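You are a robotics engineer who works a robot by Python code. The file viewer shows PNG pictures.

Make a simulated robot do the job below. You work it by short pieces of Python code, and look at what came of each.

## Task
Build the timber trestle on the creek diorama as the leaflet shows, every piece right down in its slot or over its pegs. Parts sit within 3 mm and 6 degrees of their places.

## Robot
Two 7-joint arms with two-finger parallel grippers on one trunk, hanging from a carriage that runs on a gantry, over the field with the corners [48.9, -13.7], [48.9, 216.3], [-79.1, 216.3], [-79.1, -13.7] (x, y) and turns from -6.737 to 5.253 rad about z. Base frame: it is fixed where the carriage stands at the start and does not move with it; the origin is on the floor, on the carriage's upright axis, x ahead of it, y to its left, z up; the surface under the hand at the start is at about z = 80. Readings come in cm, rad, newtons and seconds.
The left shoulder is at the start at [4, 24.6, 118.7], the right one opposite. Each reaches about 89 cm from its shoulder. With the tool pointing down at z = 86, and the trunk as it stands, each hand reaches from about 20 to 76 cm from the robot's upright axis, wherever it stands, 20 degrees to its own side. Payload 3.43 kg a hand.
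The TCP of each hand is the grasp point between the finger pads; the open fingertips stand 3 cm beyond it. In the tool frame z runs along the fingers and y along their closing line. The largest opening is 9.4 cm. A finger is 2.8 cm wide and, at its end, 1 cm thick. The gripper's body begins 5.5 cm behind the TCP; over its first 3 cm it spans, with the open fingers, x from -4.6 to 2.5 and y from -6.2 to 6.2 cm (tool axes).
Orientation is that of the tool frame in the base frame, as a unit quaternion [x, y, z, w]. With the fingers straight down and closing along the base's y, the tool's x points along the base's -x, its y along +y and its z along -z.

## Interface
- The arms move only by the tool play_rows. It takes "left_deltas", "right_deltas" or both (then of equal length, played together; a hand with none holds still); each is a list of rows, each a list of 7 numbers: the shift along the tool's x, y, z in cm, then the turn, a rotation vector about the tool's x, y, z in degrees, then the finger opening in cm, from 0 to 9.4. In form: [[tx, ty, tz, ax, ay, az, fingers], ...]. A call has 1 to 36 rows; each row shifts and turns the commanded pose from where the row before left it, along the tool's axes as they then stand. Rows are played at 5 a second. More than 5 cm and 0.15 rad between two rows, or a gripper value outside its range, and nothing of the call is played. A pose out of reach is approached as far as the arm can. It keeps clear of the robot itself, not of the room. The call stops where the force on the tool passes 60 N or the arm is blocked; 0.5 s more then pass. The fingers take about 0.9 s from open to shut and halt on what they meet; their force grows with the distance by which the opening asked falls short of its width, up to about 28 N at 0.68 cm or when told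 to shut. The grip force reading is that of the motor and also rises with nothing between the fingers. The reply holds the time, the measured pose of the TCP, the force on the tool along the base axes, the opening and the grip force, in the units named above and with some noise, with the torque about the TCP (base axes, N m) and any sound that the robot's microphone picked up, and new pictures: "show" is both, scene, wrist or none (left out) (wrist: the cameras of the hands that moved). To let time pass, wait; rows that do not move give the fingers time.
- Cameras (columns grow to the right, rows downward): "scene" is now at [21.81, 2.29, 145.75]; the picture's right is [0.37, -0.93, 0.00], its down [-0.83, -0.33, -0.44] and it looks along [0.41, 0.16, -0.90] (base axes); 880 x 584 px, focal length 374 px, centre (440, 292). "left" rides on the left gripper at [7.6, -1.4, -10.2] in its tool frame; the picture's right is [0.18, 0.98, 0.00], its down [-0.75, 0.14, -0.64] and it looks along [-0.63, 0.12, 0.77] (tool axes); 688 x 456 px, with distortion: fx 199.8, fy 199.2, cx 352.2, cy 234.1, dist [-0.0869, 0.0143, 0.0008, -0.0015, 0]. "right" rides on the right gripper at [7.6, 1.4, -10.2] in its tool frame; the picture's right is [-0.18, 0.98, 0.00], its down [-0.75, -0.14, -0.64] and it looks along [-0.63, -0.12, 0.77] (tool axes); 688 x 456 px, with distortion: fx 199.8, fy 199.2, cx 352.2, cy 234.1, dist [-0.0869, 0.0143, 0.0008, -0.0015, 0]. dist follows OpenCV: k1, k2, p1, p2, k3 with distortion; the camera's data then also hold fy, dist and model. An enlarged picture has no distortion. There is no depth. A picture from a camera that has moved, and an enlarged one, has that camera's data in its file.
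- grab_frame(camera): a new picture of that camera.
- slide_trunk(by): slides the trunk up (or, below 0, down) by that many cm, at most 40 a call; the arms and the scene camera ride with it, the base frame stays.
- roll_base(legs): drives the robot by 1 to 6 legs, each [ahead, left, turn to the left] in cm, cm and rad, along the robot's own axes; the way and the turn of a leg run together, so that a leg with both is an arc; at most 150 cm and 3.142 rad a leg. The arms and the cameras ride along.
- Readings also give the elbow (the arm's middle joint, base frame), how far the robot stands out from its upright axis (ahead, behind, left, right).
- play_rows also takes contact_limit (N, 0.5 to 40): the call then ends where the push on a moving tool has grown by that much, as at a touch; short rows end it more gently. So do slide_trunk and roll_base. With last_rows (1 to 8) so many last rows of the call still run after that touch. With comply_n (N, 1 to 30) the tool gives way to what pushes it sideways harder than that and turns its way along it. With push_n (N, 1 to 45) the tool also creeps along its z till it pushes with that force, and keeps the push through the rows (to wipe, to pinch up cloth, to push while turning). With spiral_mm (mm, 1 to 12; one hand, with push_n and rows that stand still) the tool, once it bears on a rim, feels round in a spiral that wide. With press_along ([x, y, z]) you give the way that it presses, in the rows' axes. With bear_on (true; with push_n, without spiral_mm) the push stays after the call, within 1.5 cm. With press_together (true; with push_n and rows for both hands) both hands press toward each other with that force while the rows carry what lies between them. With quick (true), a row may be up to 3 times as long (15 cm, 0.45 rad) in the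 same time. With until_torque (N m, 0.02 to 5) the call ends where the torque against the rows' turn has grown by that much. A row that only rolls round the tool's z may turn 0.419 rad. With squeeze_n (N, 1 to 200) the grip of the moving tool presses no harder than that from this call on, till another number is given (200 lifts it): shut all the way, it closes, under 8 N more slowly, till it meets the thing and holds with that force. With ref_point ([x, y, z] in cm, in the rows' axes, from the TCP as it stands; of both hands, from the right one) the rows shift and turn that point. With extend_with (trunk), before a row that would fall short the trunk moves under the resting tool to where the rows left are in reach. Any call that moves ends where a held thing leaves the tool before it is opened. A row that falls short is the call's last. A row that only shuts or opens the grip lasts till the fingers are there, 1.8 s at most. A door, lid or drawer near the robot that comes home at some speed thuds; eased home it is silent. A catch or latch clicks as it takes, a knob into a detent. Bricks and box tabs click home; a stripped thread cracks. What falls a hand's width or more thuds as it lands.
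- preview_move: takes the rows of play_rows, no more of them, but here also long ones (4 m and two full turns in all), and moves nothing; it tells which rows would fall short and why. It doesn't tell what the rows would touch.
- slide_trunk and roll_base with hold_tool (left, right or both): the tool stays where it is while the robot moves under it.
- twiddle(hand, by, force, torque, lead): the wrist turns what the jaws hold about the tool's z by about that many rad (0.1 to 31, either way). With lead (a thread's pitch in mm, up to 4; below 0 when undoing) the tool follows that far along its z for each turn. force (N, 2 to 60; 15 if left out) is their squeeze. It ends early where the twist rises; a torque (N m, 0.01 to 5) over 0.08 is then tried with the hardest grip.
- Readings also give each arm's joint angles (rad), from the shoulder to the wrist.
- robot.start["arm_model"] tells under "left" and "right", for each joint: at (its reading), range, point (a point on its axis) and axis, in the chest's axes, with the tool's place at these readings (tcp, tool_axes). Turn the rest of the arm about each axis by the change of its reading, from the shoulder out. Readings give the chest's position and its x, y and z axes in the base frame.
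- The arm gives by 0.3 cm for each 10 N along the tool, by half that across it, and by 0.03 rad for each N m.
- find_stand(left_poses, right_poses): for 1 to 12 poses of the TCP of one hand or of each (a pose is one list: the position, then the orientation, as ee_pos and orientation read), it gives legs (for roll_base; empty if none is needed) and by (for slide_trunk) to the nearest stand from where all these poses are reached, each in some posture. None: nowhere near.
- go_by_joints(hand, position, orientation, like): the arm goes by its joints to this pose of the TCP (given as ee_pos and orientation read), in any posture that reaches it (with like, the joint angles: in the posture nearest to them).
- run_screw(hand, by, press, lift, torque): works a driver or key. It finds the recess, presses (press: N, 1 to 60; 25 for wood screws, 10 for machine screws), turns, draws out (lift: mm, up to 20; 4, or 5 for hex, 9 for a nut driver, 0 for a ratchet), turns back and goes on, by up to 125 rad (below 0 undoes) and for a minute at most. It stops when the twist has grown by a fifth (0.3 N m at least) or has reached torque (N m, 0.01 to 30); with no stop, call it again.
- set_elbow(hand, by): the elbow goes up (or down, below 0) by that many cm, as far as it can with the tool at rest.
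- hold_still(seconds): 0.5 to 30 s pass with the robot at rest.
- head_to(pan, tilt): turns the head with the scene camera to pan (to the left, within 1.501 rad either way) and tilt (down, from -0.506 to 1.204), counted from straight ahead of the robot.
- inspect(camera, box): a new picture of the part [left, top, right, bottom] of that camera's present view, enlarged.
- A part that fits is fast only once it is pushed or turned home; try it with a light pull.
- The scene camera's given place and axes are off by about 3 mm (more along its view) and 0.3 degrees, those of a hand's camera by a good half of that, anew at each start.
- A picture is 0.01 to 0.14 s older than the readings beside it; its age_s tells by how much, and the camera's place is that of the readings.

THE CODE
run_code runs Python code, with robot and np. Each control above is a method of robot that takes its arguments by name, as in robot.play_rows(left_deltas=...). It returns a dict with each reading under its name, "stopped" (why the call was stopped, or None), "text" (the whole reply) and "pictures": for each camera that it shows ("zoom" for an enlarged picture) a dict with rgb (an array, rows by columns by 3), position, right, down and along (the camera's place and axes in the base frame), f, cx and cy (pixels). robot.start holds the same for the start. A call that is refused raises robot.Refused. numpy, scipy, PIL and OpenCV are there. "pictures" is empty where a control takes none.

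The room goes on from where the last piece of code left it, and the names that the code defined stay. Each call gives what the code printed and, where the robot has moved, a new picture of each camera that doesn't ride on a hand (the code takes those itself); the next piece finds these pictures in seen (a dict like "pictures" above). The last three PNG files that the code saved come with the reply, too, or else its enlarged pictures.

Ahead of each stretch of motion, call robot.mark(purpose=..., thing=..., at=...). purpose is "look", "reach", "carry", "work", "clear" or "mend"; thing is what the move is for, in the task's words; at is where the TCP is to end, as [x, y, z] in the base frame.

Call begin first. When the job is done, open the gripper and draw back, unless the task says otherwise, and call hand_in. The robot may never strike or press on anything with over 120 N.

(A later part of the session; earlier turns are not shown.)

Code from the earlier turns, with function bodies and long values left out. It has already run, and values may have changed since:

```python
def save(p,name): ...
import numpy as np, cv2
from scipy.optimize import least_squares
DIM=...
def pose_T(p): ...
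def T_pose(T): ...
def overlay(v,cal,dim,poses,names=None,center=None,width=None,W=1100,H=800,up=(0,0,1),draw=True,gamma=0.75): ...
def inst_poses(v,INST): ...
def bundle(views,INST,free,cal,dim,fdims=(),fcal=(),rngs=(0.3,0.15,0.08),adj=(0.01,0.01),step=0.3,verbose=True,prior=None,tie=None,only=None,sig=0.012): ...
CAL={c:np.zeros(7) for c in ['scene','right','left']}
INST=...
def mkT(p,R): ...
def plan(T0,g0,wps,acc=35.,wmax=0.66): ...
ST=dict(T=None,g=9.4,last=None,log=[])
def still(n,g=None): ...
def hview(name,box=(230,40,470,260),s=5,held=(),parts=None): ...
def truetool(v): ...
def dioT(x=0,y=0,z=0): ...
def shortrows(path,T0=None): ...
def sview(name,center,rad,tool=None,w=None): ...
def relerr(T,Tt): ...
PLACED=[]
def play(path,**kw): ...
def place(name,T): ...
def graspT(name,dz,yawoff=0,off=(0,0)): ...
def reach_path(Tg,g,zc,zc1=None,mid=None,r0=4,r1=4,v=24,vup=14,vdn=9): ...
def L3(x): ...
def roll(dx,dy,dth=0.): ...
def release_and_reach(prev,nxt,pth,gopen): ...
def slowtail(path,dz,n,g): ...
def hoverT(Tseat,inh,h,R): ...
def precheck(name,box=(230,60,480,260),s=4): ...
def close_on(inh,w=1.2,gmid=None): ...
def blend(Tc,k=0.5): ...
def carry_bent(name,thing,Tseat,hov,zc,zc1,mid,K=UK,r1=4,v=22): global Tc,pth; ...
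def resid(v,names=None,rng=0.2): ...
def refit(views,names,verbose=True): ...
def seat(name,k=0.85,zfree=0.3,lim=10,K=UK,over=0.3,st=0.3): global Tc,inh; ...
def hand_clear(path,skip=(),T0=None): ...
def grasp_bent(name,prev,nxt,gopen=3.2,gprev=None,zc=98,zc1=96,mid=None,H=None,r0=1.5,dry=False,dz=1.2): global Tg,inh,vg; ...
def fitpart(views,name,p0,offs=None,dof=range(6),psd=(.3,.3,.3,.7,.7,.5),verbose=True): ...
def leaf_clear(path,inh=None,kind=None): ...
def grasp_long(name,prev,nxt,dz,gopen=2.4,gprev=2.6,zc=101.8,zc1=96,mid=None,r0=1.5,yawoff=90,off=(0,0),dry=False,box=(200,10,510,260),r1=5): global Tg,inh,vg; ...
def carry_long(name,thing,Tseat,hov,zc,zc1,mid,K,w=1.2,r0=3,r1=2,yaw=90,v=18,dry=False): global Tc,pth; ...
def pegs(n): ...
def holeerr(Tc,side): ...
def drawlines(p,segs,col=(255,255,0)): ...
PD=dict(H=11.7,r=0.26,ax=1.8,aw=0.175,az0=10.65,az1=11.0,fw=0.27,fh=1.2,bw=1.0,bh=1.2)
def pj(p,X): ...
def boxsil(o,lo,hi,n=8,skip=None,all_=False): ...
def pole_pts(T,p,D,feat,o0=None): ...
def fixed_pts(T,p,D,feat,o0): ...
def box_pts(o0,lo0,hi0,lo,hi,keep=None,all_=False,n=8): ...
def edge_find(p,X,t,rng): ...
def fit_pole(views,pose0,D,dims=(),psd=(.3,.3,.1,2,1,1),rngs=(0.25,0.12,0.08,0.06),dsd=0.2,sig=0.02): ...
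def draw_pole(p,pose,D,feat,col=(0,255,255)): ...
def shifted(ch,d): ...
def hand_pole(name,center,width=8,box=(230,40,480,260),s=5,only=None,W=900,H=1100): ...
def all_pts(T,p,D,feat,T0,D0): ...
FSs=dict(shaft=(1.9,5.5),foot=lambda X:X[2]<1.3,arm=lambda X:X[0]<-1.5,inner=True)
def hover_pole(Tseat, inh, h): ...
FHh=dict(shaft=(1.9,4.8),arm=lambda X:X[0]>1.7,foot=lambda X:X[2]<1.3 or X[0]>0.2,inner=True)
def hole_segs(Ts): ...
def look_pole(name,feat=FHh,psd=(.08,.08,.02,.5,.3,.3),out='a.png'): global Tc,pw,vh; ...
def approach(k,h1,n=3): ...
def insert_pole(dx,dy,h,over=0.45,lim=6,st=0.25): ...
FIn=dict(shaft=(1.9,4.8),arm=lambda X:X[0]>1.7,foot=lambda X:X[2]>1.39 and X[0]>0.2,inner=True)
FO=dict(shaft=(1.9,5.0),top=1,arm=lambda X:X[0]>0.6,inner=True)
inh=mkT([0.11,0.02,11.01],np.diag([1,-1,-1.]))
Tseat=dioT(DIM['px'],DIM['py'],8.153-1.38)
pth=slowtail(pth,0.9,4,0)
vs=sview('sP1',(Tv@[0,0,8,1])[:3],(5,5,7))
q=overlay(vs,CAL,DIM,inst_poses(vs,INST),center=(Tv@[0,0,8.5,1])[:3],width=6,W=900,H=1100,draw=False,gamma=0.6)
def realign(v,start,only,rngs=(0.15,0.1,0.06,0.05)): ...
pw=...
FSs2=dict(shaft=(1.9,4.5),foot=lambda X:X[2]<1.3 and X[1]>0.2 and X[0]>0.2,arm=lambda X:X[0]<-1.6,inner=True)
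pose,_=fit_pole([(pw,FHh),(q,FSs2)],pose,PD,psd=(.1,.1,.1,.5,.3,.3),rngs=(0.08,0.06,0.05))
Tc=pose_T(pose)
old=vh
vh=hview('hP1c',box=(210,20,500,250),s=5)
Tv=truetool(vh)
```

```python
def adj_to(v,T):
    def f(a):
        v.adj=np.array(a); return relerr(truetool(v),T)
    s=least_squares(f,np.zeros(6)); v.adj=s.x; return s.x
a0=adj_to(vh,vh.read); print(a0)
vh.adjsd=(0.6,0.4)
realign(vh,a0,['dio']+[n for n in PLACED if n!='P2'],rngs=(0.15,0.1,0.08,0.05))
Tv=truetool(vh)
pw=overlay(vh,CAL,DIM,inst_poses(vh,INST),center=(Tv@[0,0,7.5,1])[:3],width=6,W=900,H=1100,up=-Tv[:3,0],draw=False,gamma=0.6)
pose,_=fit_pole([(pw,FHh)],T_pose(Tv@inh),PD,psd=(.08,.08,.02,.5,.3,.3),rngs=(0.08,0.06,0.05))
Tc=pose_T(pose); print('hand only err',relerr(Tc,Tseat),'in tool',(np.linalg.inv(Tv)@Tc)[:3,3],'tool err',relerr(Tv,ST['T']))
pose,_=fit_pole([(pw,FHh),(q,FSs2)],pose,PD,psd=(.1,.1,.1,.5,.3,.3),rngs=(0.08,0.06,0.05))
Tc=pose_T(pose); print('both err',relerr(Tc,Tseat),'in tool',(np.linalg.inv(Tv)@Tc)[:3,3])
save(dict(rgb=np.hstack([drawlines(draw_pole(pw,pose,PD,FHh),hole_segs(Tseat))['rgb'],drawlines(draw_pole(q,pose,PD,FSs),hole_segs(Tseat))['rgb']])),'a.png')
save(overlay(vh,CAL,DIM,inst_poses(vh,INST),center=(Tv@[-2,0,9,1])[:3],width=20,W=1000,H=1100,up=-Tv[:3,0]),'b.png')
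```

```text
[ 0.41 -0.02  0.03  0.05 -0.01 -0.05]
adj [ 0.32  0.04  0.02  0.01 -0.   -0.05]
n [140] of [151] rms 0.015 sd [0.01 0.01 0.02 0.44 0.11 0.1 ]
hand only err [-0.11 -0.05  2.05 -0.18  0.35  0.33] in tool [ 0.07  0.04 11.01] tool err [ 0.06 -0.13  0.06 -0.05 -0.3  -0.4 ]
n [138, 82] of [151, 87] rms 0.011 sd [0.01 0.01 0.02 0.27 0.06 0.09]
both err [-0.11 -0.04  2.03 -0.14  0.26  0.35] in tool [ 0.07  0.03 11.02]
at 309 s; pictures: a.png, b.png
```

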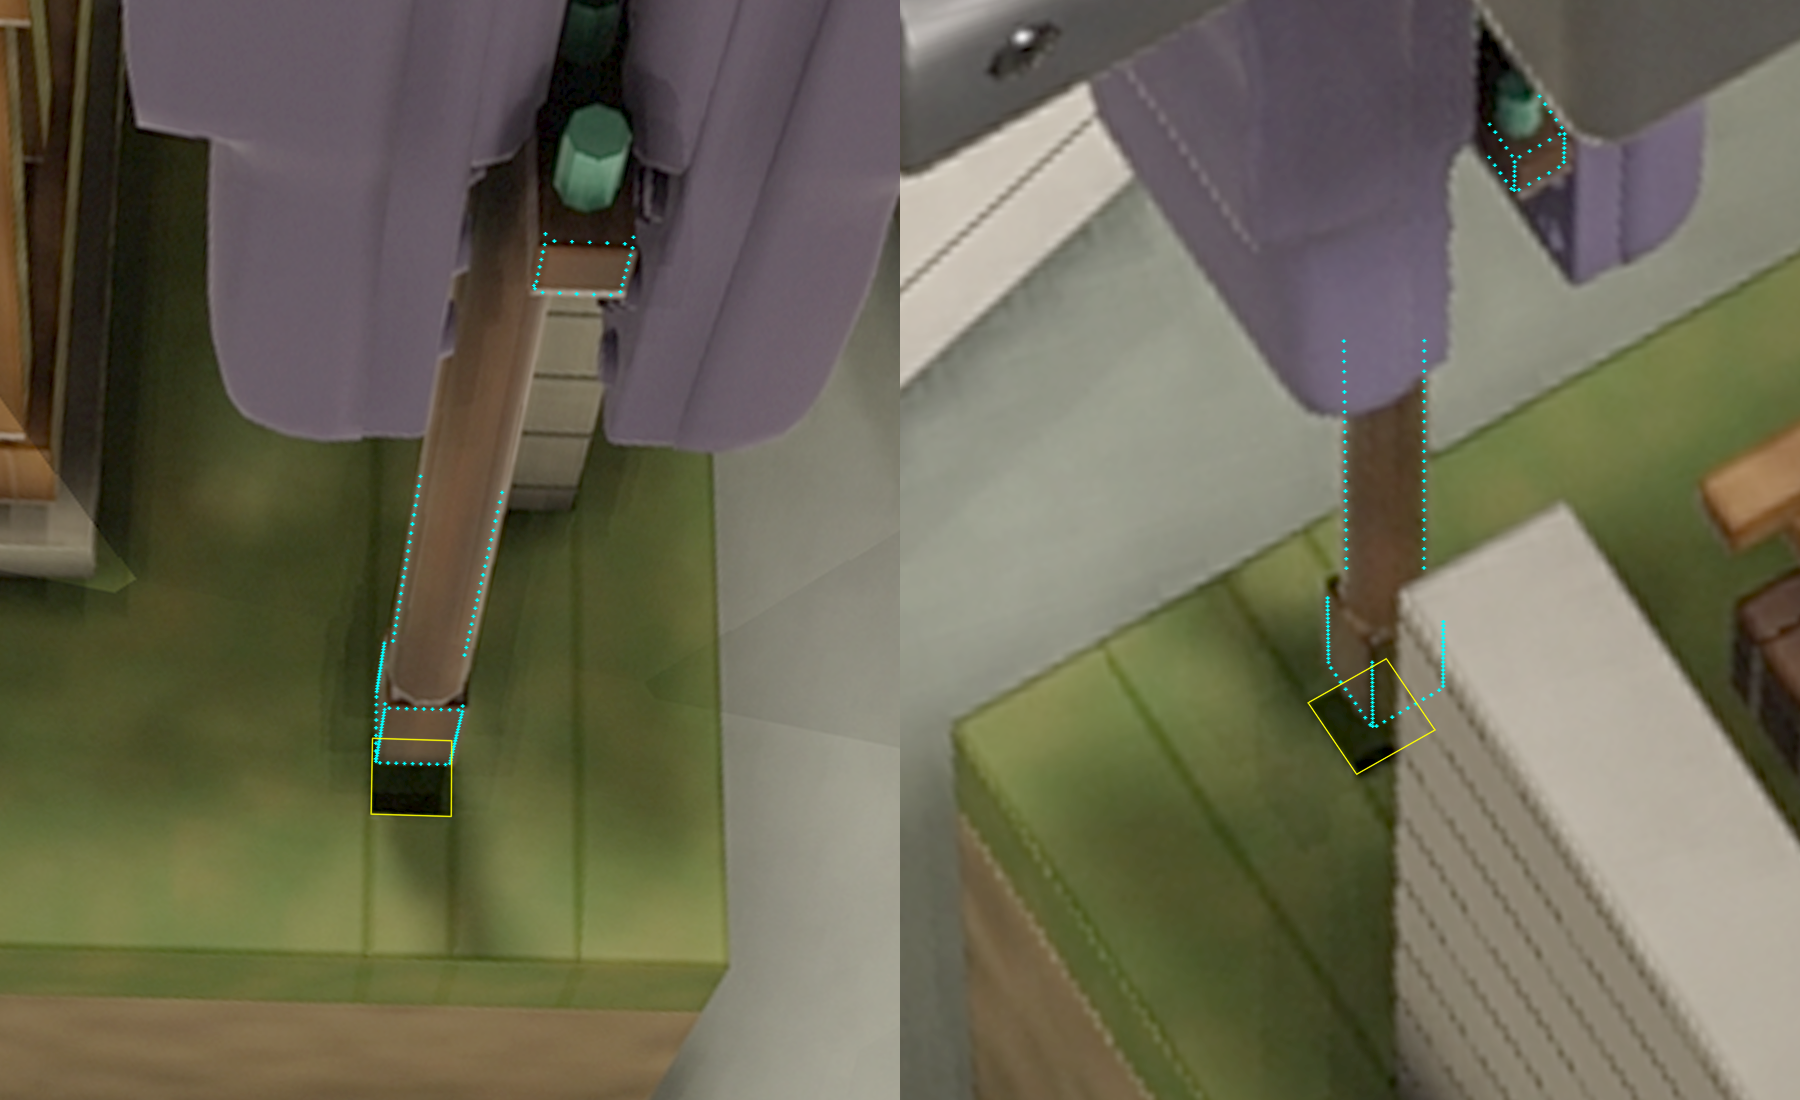

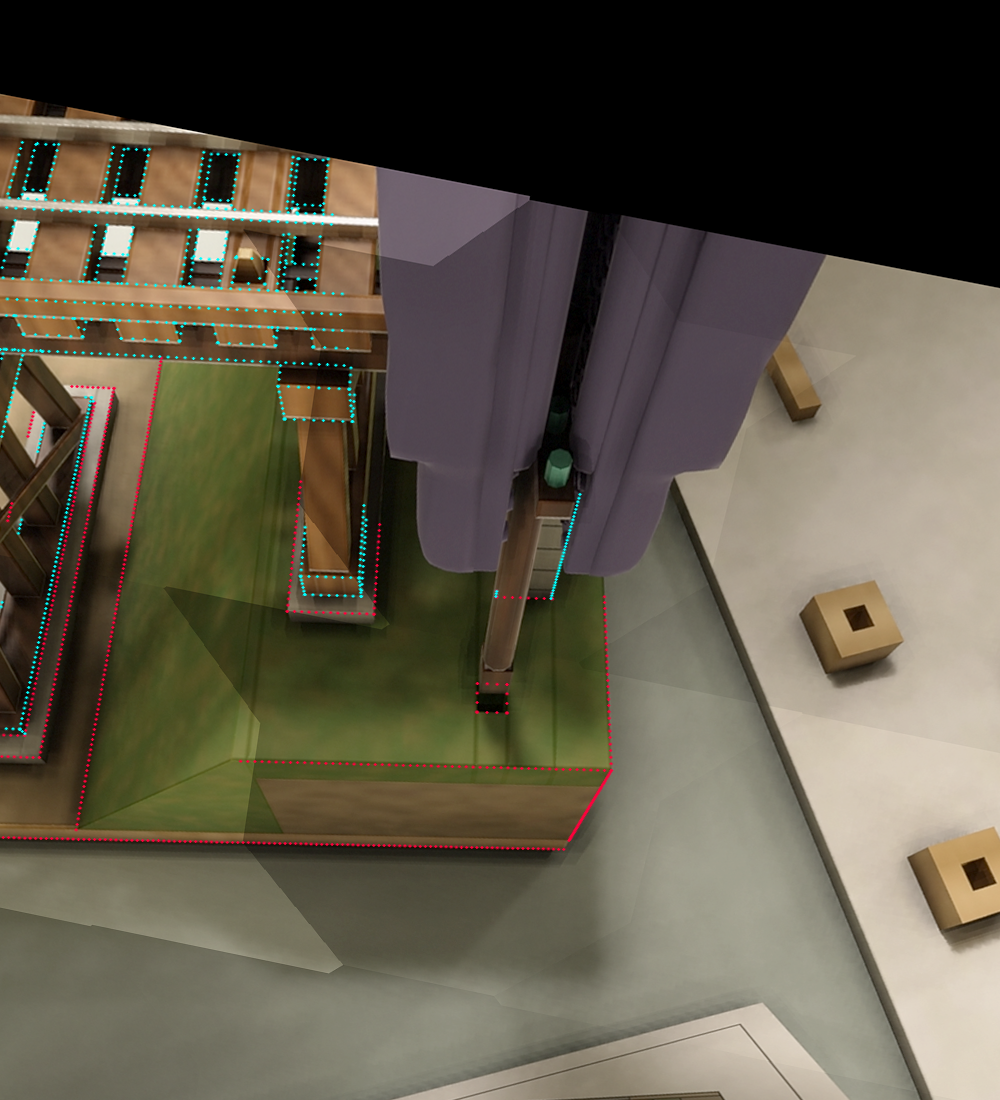

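```python
inh=np.linalg.inv(Tv)@Tc
r=insert_pole(0.11,0.04,2.03)
def hand_pole(name,center,width=8,box=(230,40,480,260),s=5,only=None,W=900,H=1100):
    v=hview(name,box=box,s=s); v.adjsd=(0.6,0.4); a0=adj_to(v,v.read)
    realign(v,a0,only or ['dio']+[n for n in PLACED if n[0]!='P'],rngs=(0.2,0.1,0.08,0.05))
    Tv=truetool(v)
    return v,Tv,overlay(v,CAL,DIM,inst_poses(v,INST),center=(Tv@np.r_[center,1])[:3],width=width,W=W,H=H,up=-Tv[:3,0],draw=False,gamma=0.6)
look_pole('hP1d',feat=FIn)
```

```text
t=312.2 stop=stopped in row 12 (right hand): the force on the tool changed by as much as was asked; the commanded pose now lies on the row's line, as far along as the tool got pos=[61.27 20.66 98.16] err=[0.13 0.2  0.  ] rot=[0.05 0.34 0.4 ] F=[-1.2 -0.3  0.1] M=[-0.02 -0.03 -0.02] w=0.76 gf=22.5 q=[ 1.04  1.13 -1.57  1.74 -1.13 -0.29 -0.52]
   | right joints allow a turn about the tool's z of: [3.491, -2.618]
   | stopped in row 12 (right hand): the force on the tool changed by as much as was asked; the commanded pose now lies on the row's line, as far along as the tool got
adj [ 0.17 -0.09 -0.01  0.13  0.01 -0.03]
n [71] of [78] rms 0.01 sd [0.02 0.01 0.02 0.51 0.17 0.12]
err [ 0.06 -0.    0.06 -0.81  0.46  0.47] in tool [ 0.06  0.18 11.02] tool err [ 0.15 -0.27 -0.01 -0.06 -0.38 -0.41]
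at 312 s; pictures: scene, a.png
```

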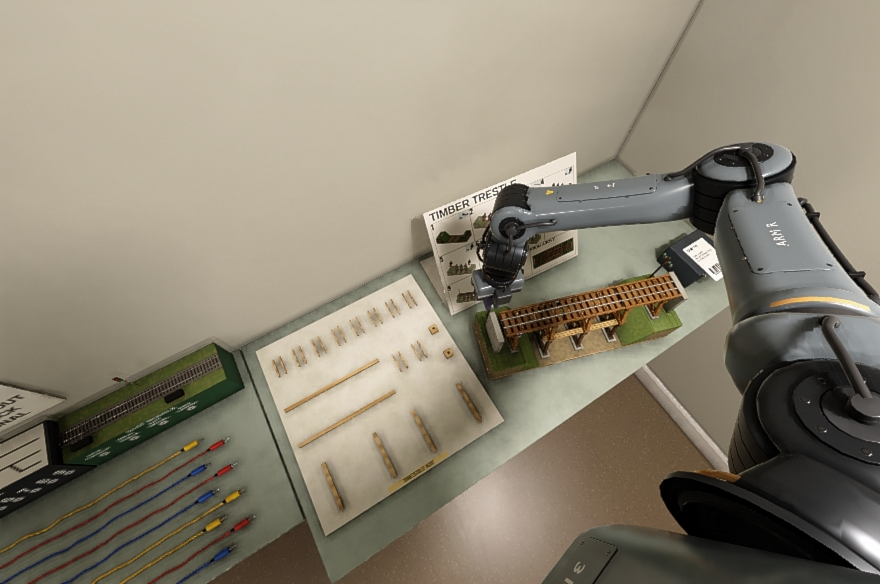

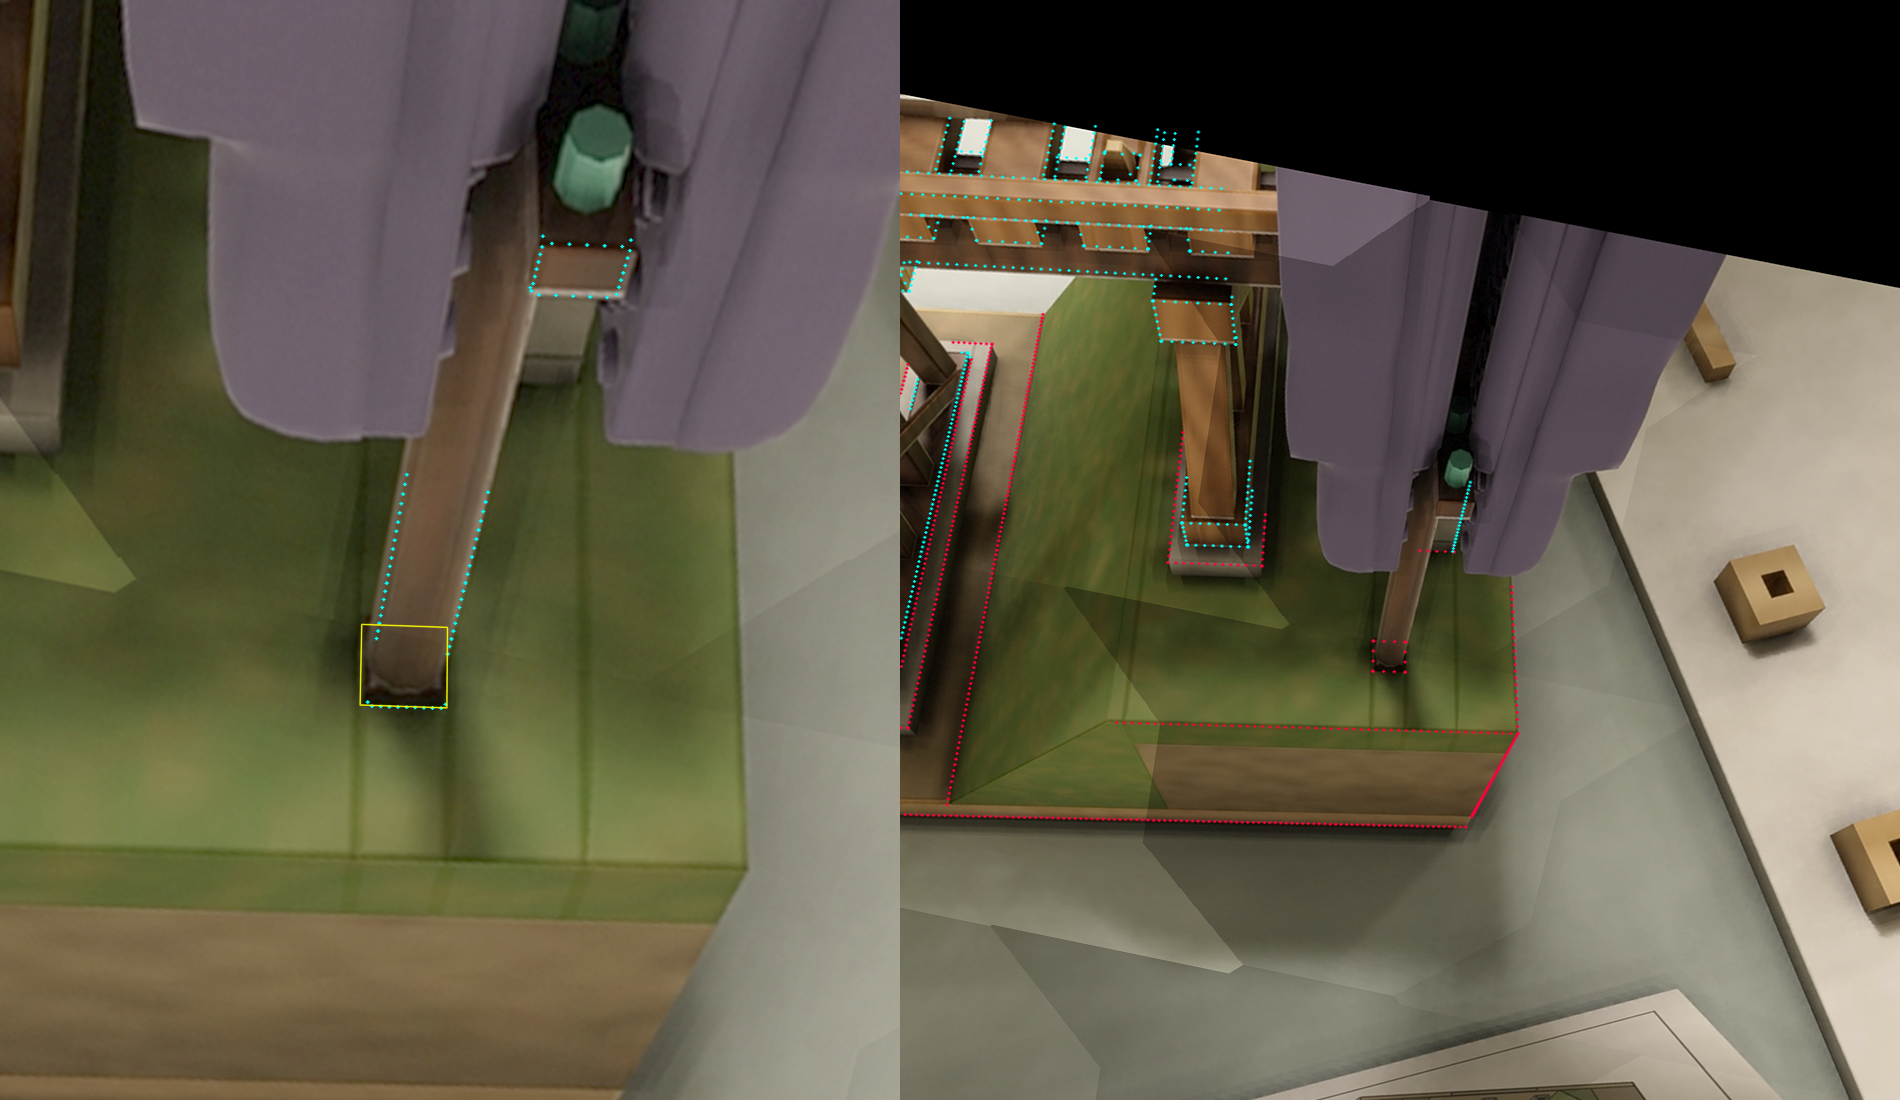

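```python
inh=np.linalg.inv(truetool(vh))@Tc
R=dioT()[:3,:3]
r=play([(mkT(ST['T'][:3,3]+R@[-0.07,-0.15,0],ST['T'][:3,:3]),0.0)])
look_pole('hP1e',feat=FIn,psd=(.04,.08,.02,.5,.6,.6))
```

```text
t=312.7 stop=None pos=[61.32 20.53 98.13] err=[ 0.29  0.19 -0.03] rot=[-0.1   0.13  0.52] F=[1.4 0.5 0.5] M=[ 0.   -0.14  0.03] w=0.76 gf=22.9 q=[ 1.04  1.13 -1.57  1.74 -1.13 -0.29 -0.52]
   | right joints allow a turn about the tool's z of: [3.491, -2.618]
adj [ 0.12 -0.06 -0.08  0.08  0.05  0.07]
n [77] of [78] rms 0.024 sd [0.02 0.02 0.02 0.49 0.17 0.12]
err [ 0.07 -0.05  0.07 -0.53  0.13  0.37] in tool [ 0.1   0.12 11.02] tool err [ 0.15 -0.31 -0.02 -0.04 -0.2  -0.4 ]
at 313 s; pictures: scene, a.png
```

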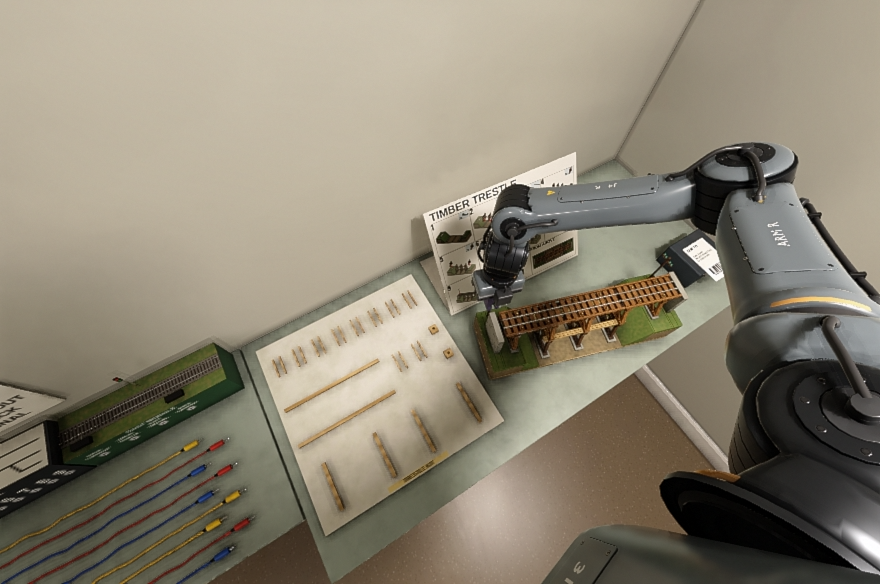

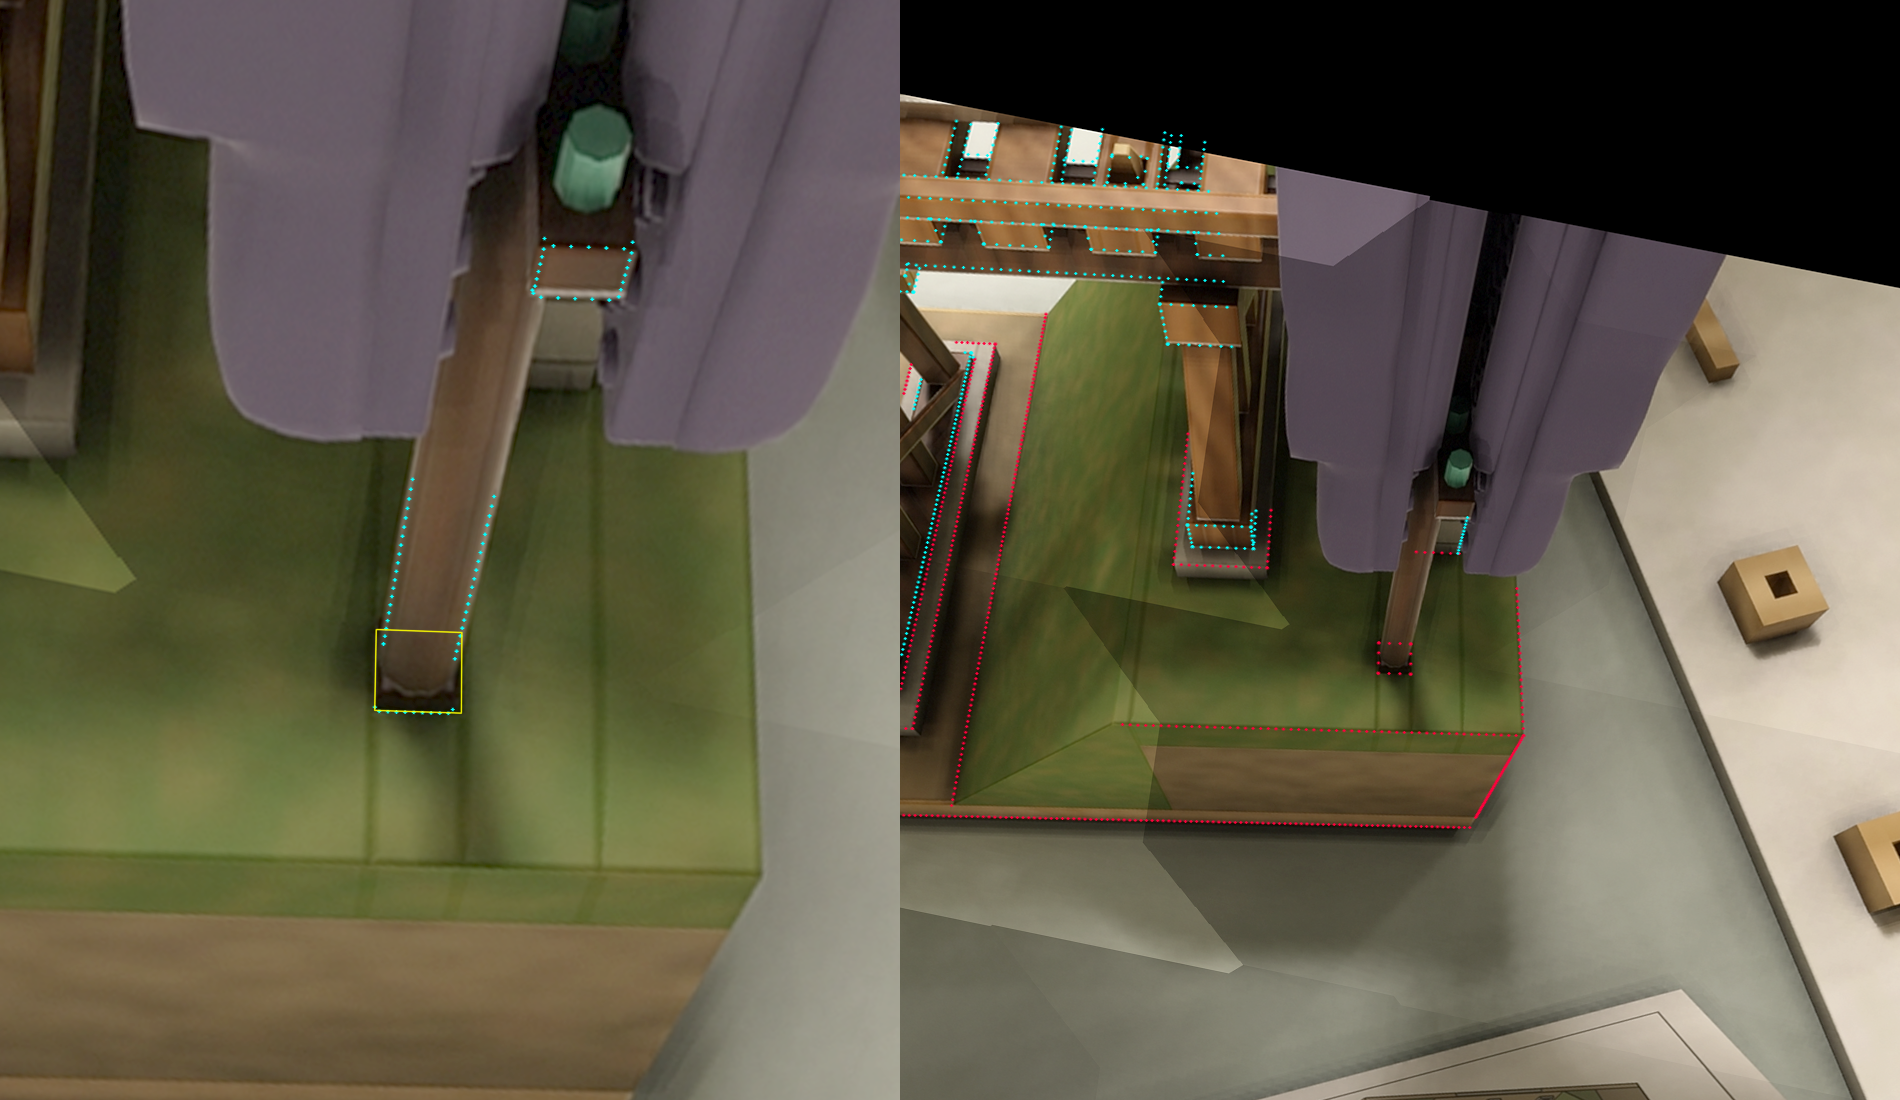

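```python
place('P1',Tseat)
robot.mark(purpose='clear',thing='second pole',at=[60.0,20.5,116.0])
play(still(1,3.0))
vh,Tv,pw=hand_pole('oP1',[0,0,4],width=7,box=(210,20,500,250))
pose,_=fit_pole([(pw,FO)],T_pose(Tseat),PD,psd=(.04,.04,.05,2,2,2),rngs=(0.2,0.1,0.06))
print('err',relerr(pose_T(pose),Tseat))
vs=sview('sP2r',dioT(6,-21.5,14)[:3,3],(6,8,7))
bundle([vs],INST,{},CAL,DIM,rngs=(0.15,0.08,0.05),adj=(0.03,0.03),step=0.2,verbose=False,only=['dio']+[n for n in PLACED if n[0]!='P']); print(vs.adj)
T2=pose_T(INST['P2'][1])
q=overlay(vs,CAL,DIM,inst_poses(vs,INST),center=T2[:3,3]+[0,0,8],width=9,W=900,H=1100,draw=False,gamma=0.6)
save(dict(rgb=np.hstack([drawlines(draw_pole(pw,pose,PD,FO),hole_segs(Tseat))['rgb'],draw_pole(q,T_pose(T2),PD,dict(shaft=(3,9.8),top=1,arm=lambda X:abs(X[0])>0.5))['rgb']])),'a.png')
```

```text
t=313.5 stop=None pos=[61.33 20.42 98.06] err=[ 0.3   0.08 -0.1 ] rot=[-0.1   0.13  0.52] F=[ 1.   0.3 -0.4] M=[ 0.02  0.02 -0.02] w=2.93 gf=0.1 q=[ 1.04  1.13 -1.57  1.74 -1.13 -0.29 -0.52]
   | right_mean force: [0.0, -0.24, 0.3]
   | right joints allow a turn about the tool's z of: [3.491, -2.618]
adj [ 0.21  0.5   0.02 -1.06 -0.1   0.38]
n [130] of [132] rms 0.029 sd [0.06 0.03 0.11 0.69 0.15 0.44]
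err [ 0.03  0.01  0.18  0.08 -0.42  1.24]
[ 0.01  0.02  0.   -0.   -0.01 -0.03]
at 314 s; pictures: scene, a.png
```

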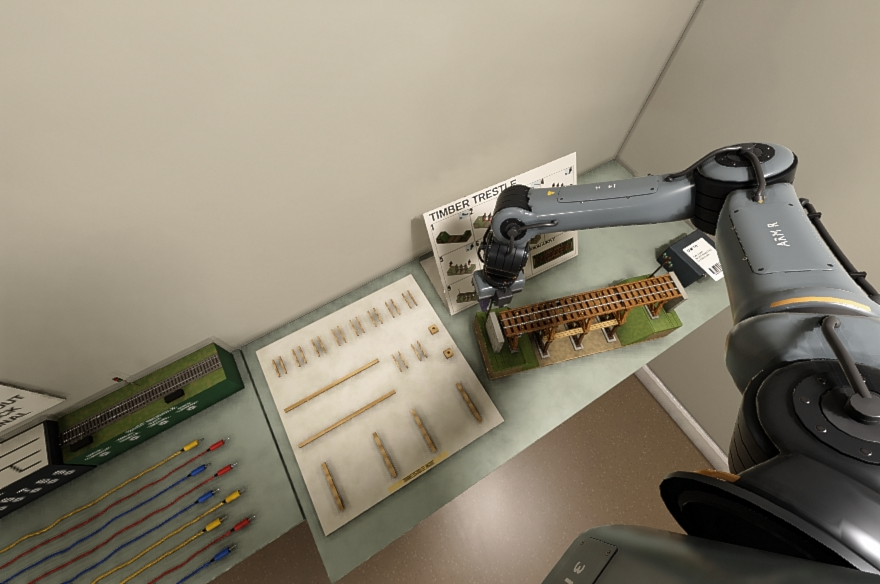

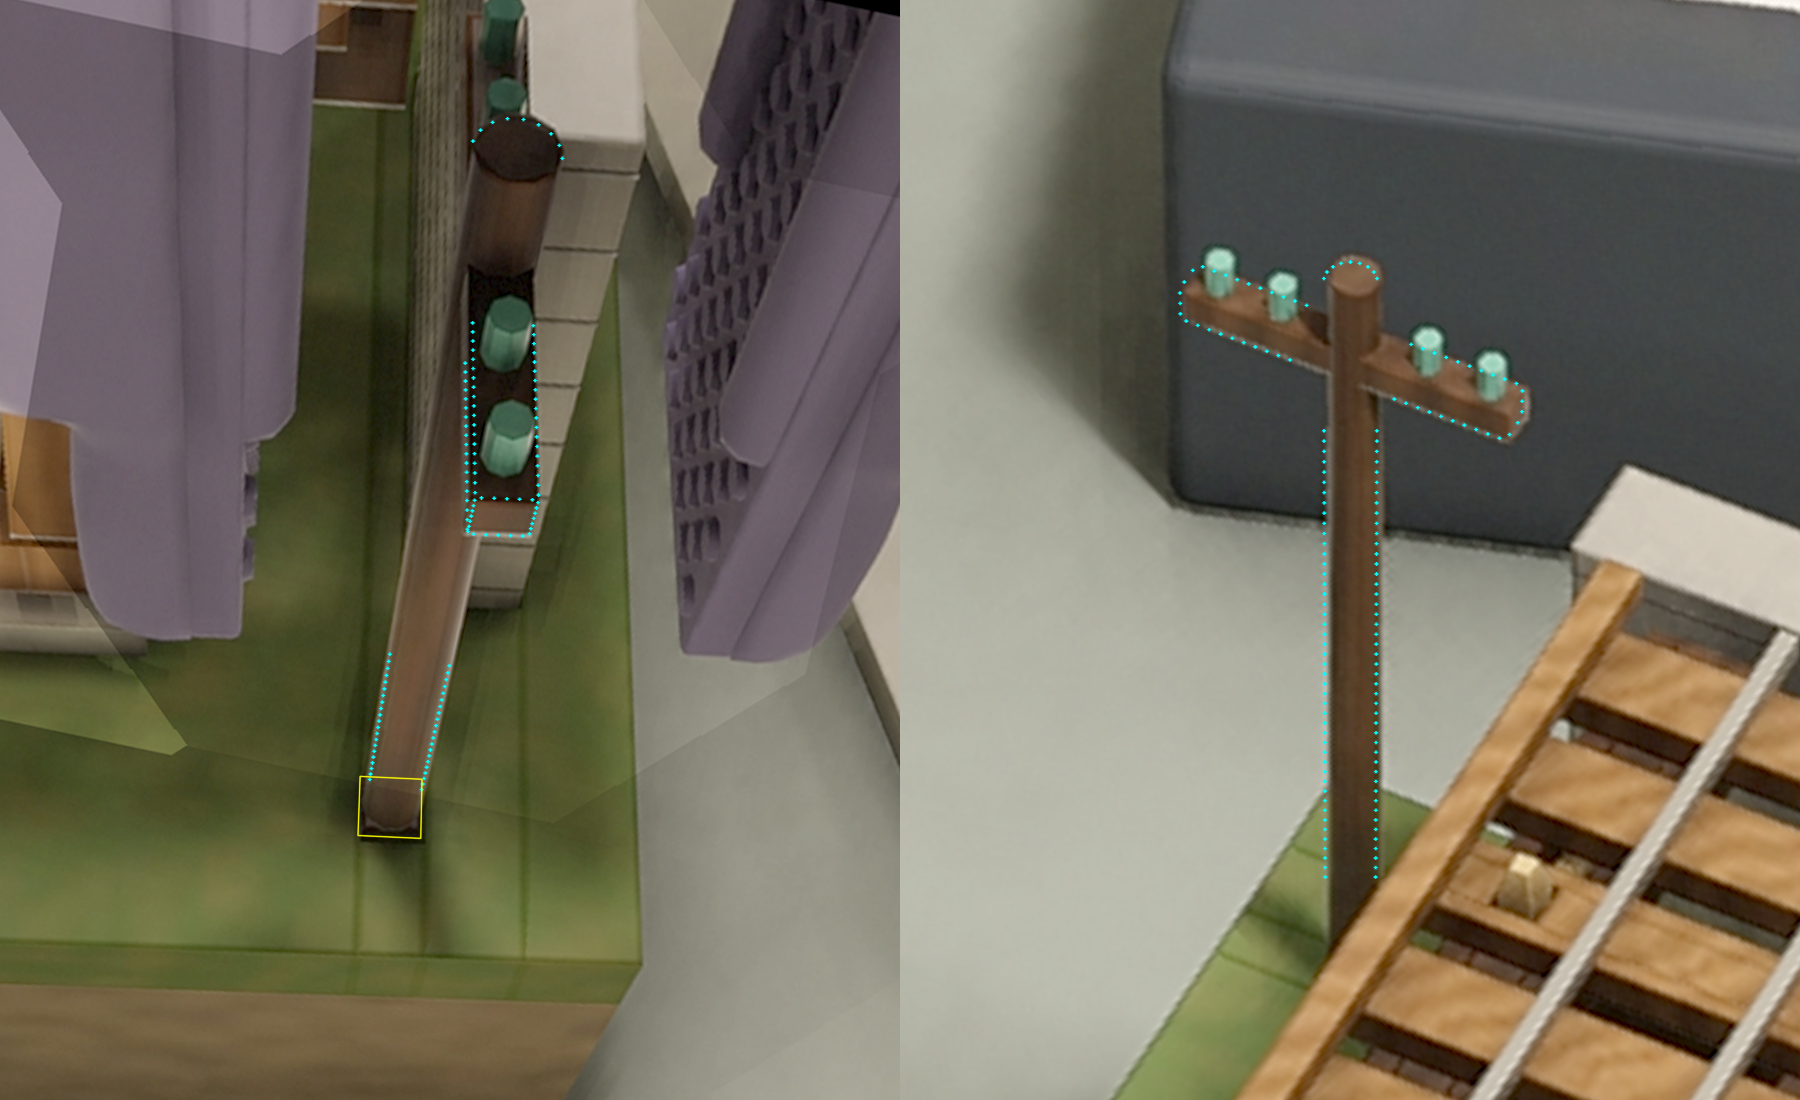

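```python
p0=ST['T'][:3,3]; R0=ST['T'][:3,:3]
pth=plan(ST['T'],3.0,[dict(p=[p0[0],p0[1],108],r=2,v=11,R=R0),dict(p=[60.0,20.5,116.0],R=R0,v=14)])
pth=[(T,3.0 if T[2,3]<104 else 9.4) for T,g in pth]
print([(np.round(T[:3,3],1).tolist(),g) for T,g in pth]); s_,t_=shortrows(pth); print(t_[:100]); print(hand_clear(pth)); print(leaf_clear(pth))
if not s_: r=play(pth)
```

```text
[([61.0, 20.3, 98.7], 3.0), ([61.0, 20.3, 100.5], 3.0), ([61.0, 20.3, 102.5], 3.0), ([61.0, 20.3, 104.5], 9.4), ([61.0, 20.3, 106.5], 9.4), ([60.9, 20.4, 108.6], 9.4), ([60.6, 20.4, 111.1], 9.4), ([60.3, 20.5, 113.7], 9.4), ([60.1, 20.5, 115.4], 9.4), ([60.0, 20.5, 116.0], 9.4)]
every row is in reach
0.8W2 0.8W2 1.1P1 3.2D1 5.1D1 6.6P1 8.4P1 10.7P1 12.8P1 14.1P1
[10.2 11.1 12.1 13.1 14.2 15.6 17.7 19.6 20.7 21. ]
t=316.0 stop=None pos=[ 60.29  20.63 115.8 ] err=[ 0.29  0.13 -0.2 ] rot=[-0.1   0.13  0.4 ] F=[-1.1  0.1 -0.1] M=[-0.03 -0.03 -0.01] w=9.40 gf=0.0 q=[ 1.63  1.28 -1.75  2.08 -1.46 -0.04 -0.27]
   | right joints allow a turn about the tool's z of: [3.142, -2.618]
at 316 s; pictures: scene
```

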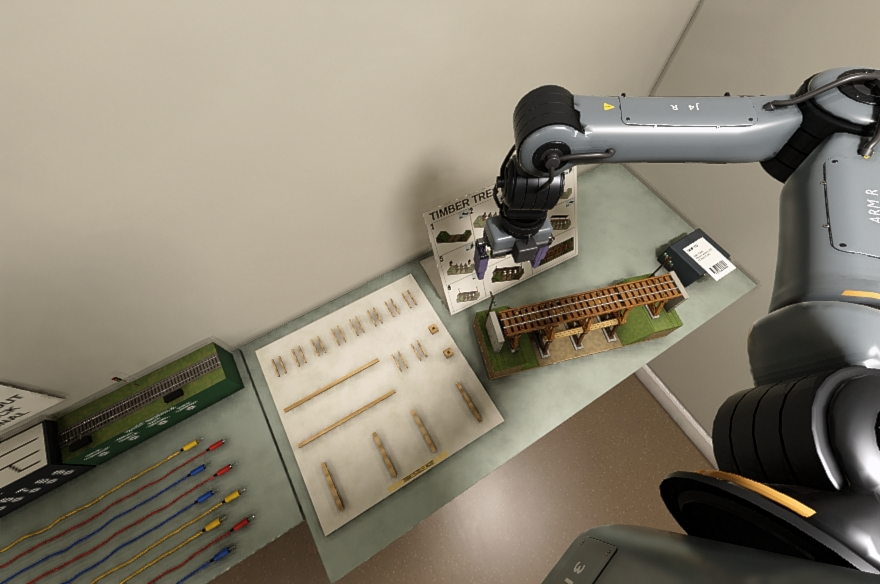

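```python
vs=sview('fin',dioT(0,0,10)[:3,3],(16,28,10))
vh=hview('finh',box=(60,20,480,280),s=5); vh.adjsd=(0.6,0.4); adj_to(vh,vh.read)
bundle([vs,vh],INST,{},CAL,DIM,rngs=(0.2,0.1,0.08,0.05),adj=(0.03,0.03),step=0.2,verbose=False,only=['dio']+[n for n in PLACED if n[0]!='P']); print(vs.adj,vh.adj)
names=[n for n in PLACED if n[0]!='P']
refit([vs,vh],names)
Tv=truetool(vh)
for n in ('P1','P2'):
    T=pose_T(INST[n][1]); c=T[:3,3]+[0,0,7]
    a_=overlay(vs,CAL,DIM,inst_poses(vs,INST),center=c,width=9,W=900,H=1100,draw=False,gamma=0.6)
    b_=overlay(vh,CAL,DIM,inst_poses(vh,INST),center=c,width=9,W=900,H=1300,draw=False,gamma=0.6)
    Fq=dict(shaft=(6,9.5),top=1,arm=lambda X:abs(X[0])>0.5)
    pose,_=fit_pole([(a_,Fq),(b_,dict(shaft=(2,6),top=1,arm=lambda X:abs(X[0])>0.5))],T_pose(T),PD,psd=(.04,.04,.2,2,2,2),rngs=(0.2,0.1,0.06))
    print(n,relerr(pose_T(pose),T))
save(overlay(vs,CAL,DIM,inst_poses(vs,INST),center=dioT(0,0,10)[:3,3],width=54,W=1900,H=1100,up=dioT()[:3,0]+[0,0,1],draw=False,gamma=0.65),'a.png')
save(overlay(vs,CAL,DIM,inst_poses(vs,INST),center=dioT(0,0,10)[:3,3],width=54,W=1900,H=1100,up=dioT()[:3,0]+[0,0,1],gamma=0.65),'b.png')
save(overlay(vh,CAL,DIM,inst_poses(vh,INST),center=dioT(0,5,10)[:3,3],width=56,W=1900,H=1000,up=-dioT()[:3,0],draw=False,gamma=0.65),'c.png')
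```

```text
[ 0.01  0.08 -0.03 -0.04  0.01 -0.02] [0.22 0.1  0.01 0.02 0.06 0.03]
L3 [-0.01  9.02  1.33  0.18 -0.12  0.21]
L2 [-0.05  0.03  1.37  0.1   0.17  0.  ]
L1 [-0.03 -8.99  1.35  0.29  0.29 -0.07]
G2 [ 3.   -0.02  8.18 -0.08 -0.02  0.22]
G1 [-2.99 -0.02  8.16 -0.18  0.11  0.12]
U1 [-0.03 -8.97  8.8   0.19  0.39  0.27]
U2 [ 0.    0.03  8.84  0.2   0.02 -0.44]
U3 [ 0.    9.01  8.81 -0.01 -0.03 -0.21]
U4 [ -0.01 -17.98   8.8    0.02  -0.03   0.13]
U5 [ 0.02 17.98  8.82 -0.13 -0.14  0.07]
W1 [  0.01 -22.18   6.97   0.05  -0.09  -0.36]
W2 [ 0.03 22.18  7.   -0.08 -0.2  -0.15]
S1 [ 1.83  0.01 14.84  0.05  0.09 -0.06]
S2 [-1.78  0.01 14.81  0.12  0.21 -0.03]
D3 [ -0.01 -13.89  16.02   0.04   0.02  -0.17]
D2 [ 0.08  0.11 16.03  0.04 -0.04 -0.07]
D1 [ 0.05 14.06 16.02  0.01 -0.04  0.27]
n [105, 107] of [107, 113] rms 0.012 sd [0.05 0.03 0.03 0.24 0.1  0.29]
P1 [-0.02 -0.07  0.05 -0.22 -0.05  0.34]
n [104, 0] of [107, 113] rms 0.015 sd [0.03 0.04 0.16 0.56 0.74 0.39]
P2 [-0.01 -0.    0.02 -0.08 -0.27 -0.08]
at 316 s; pictures: a.png, b.png, c.png
```

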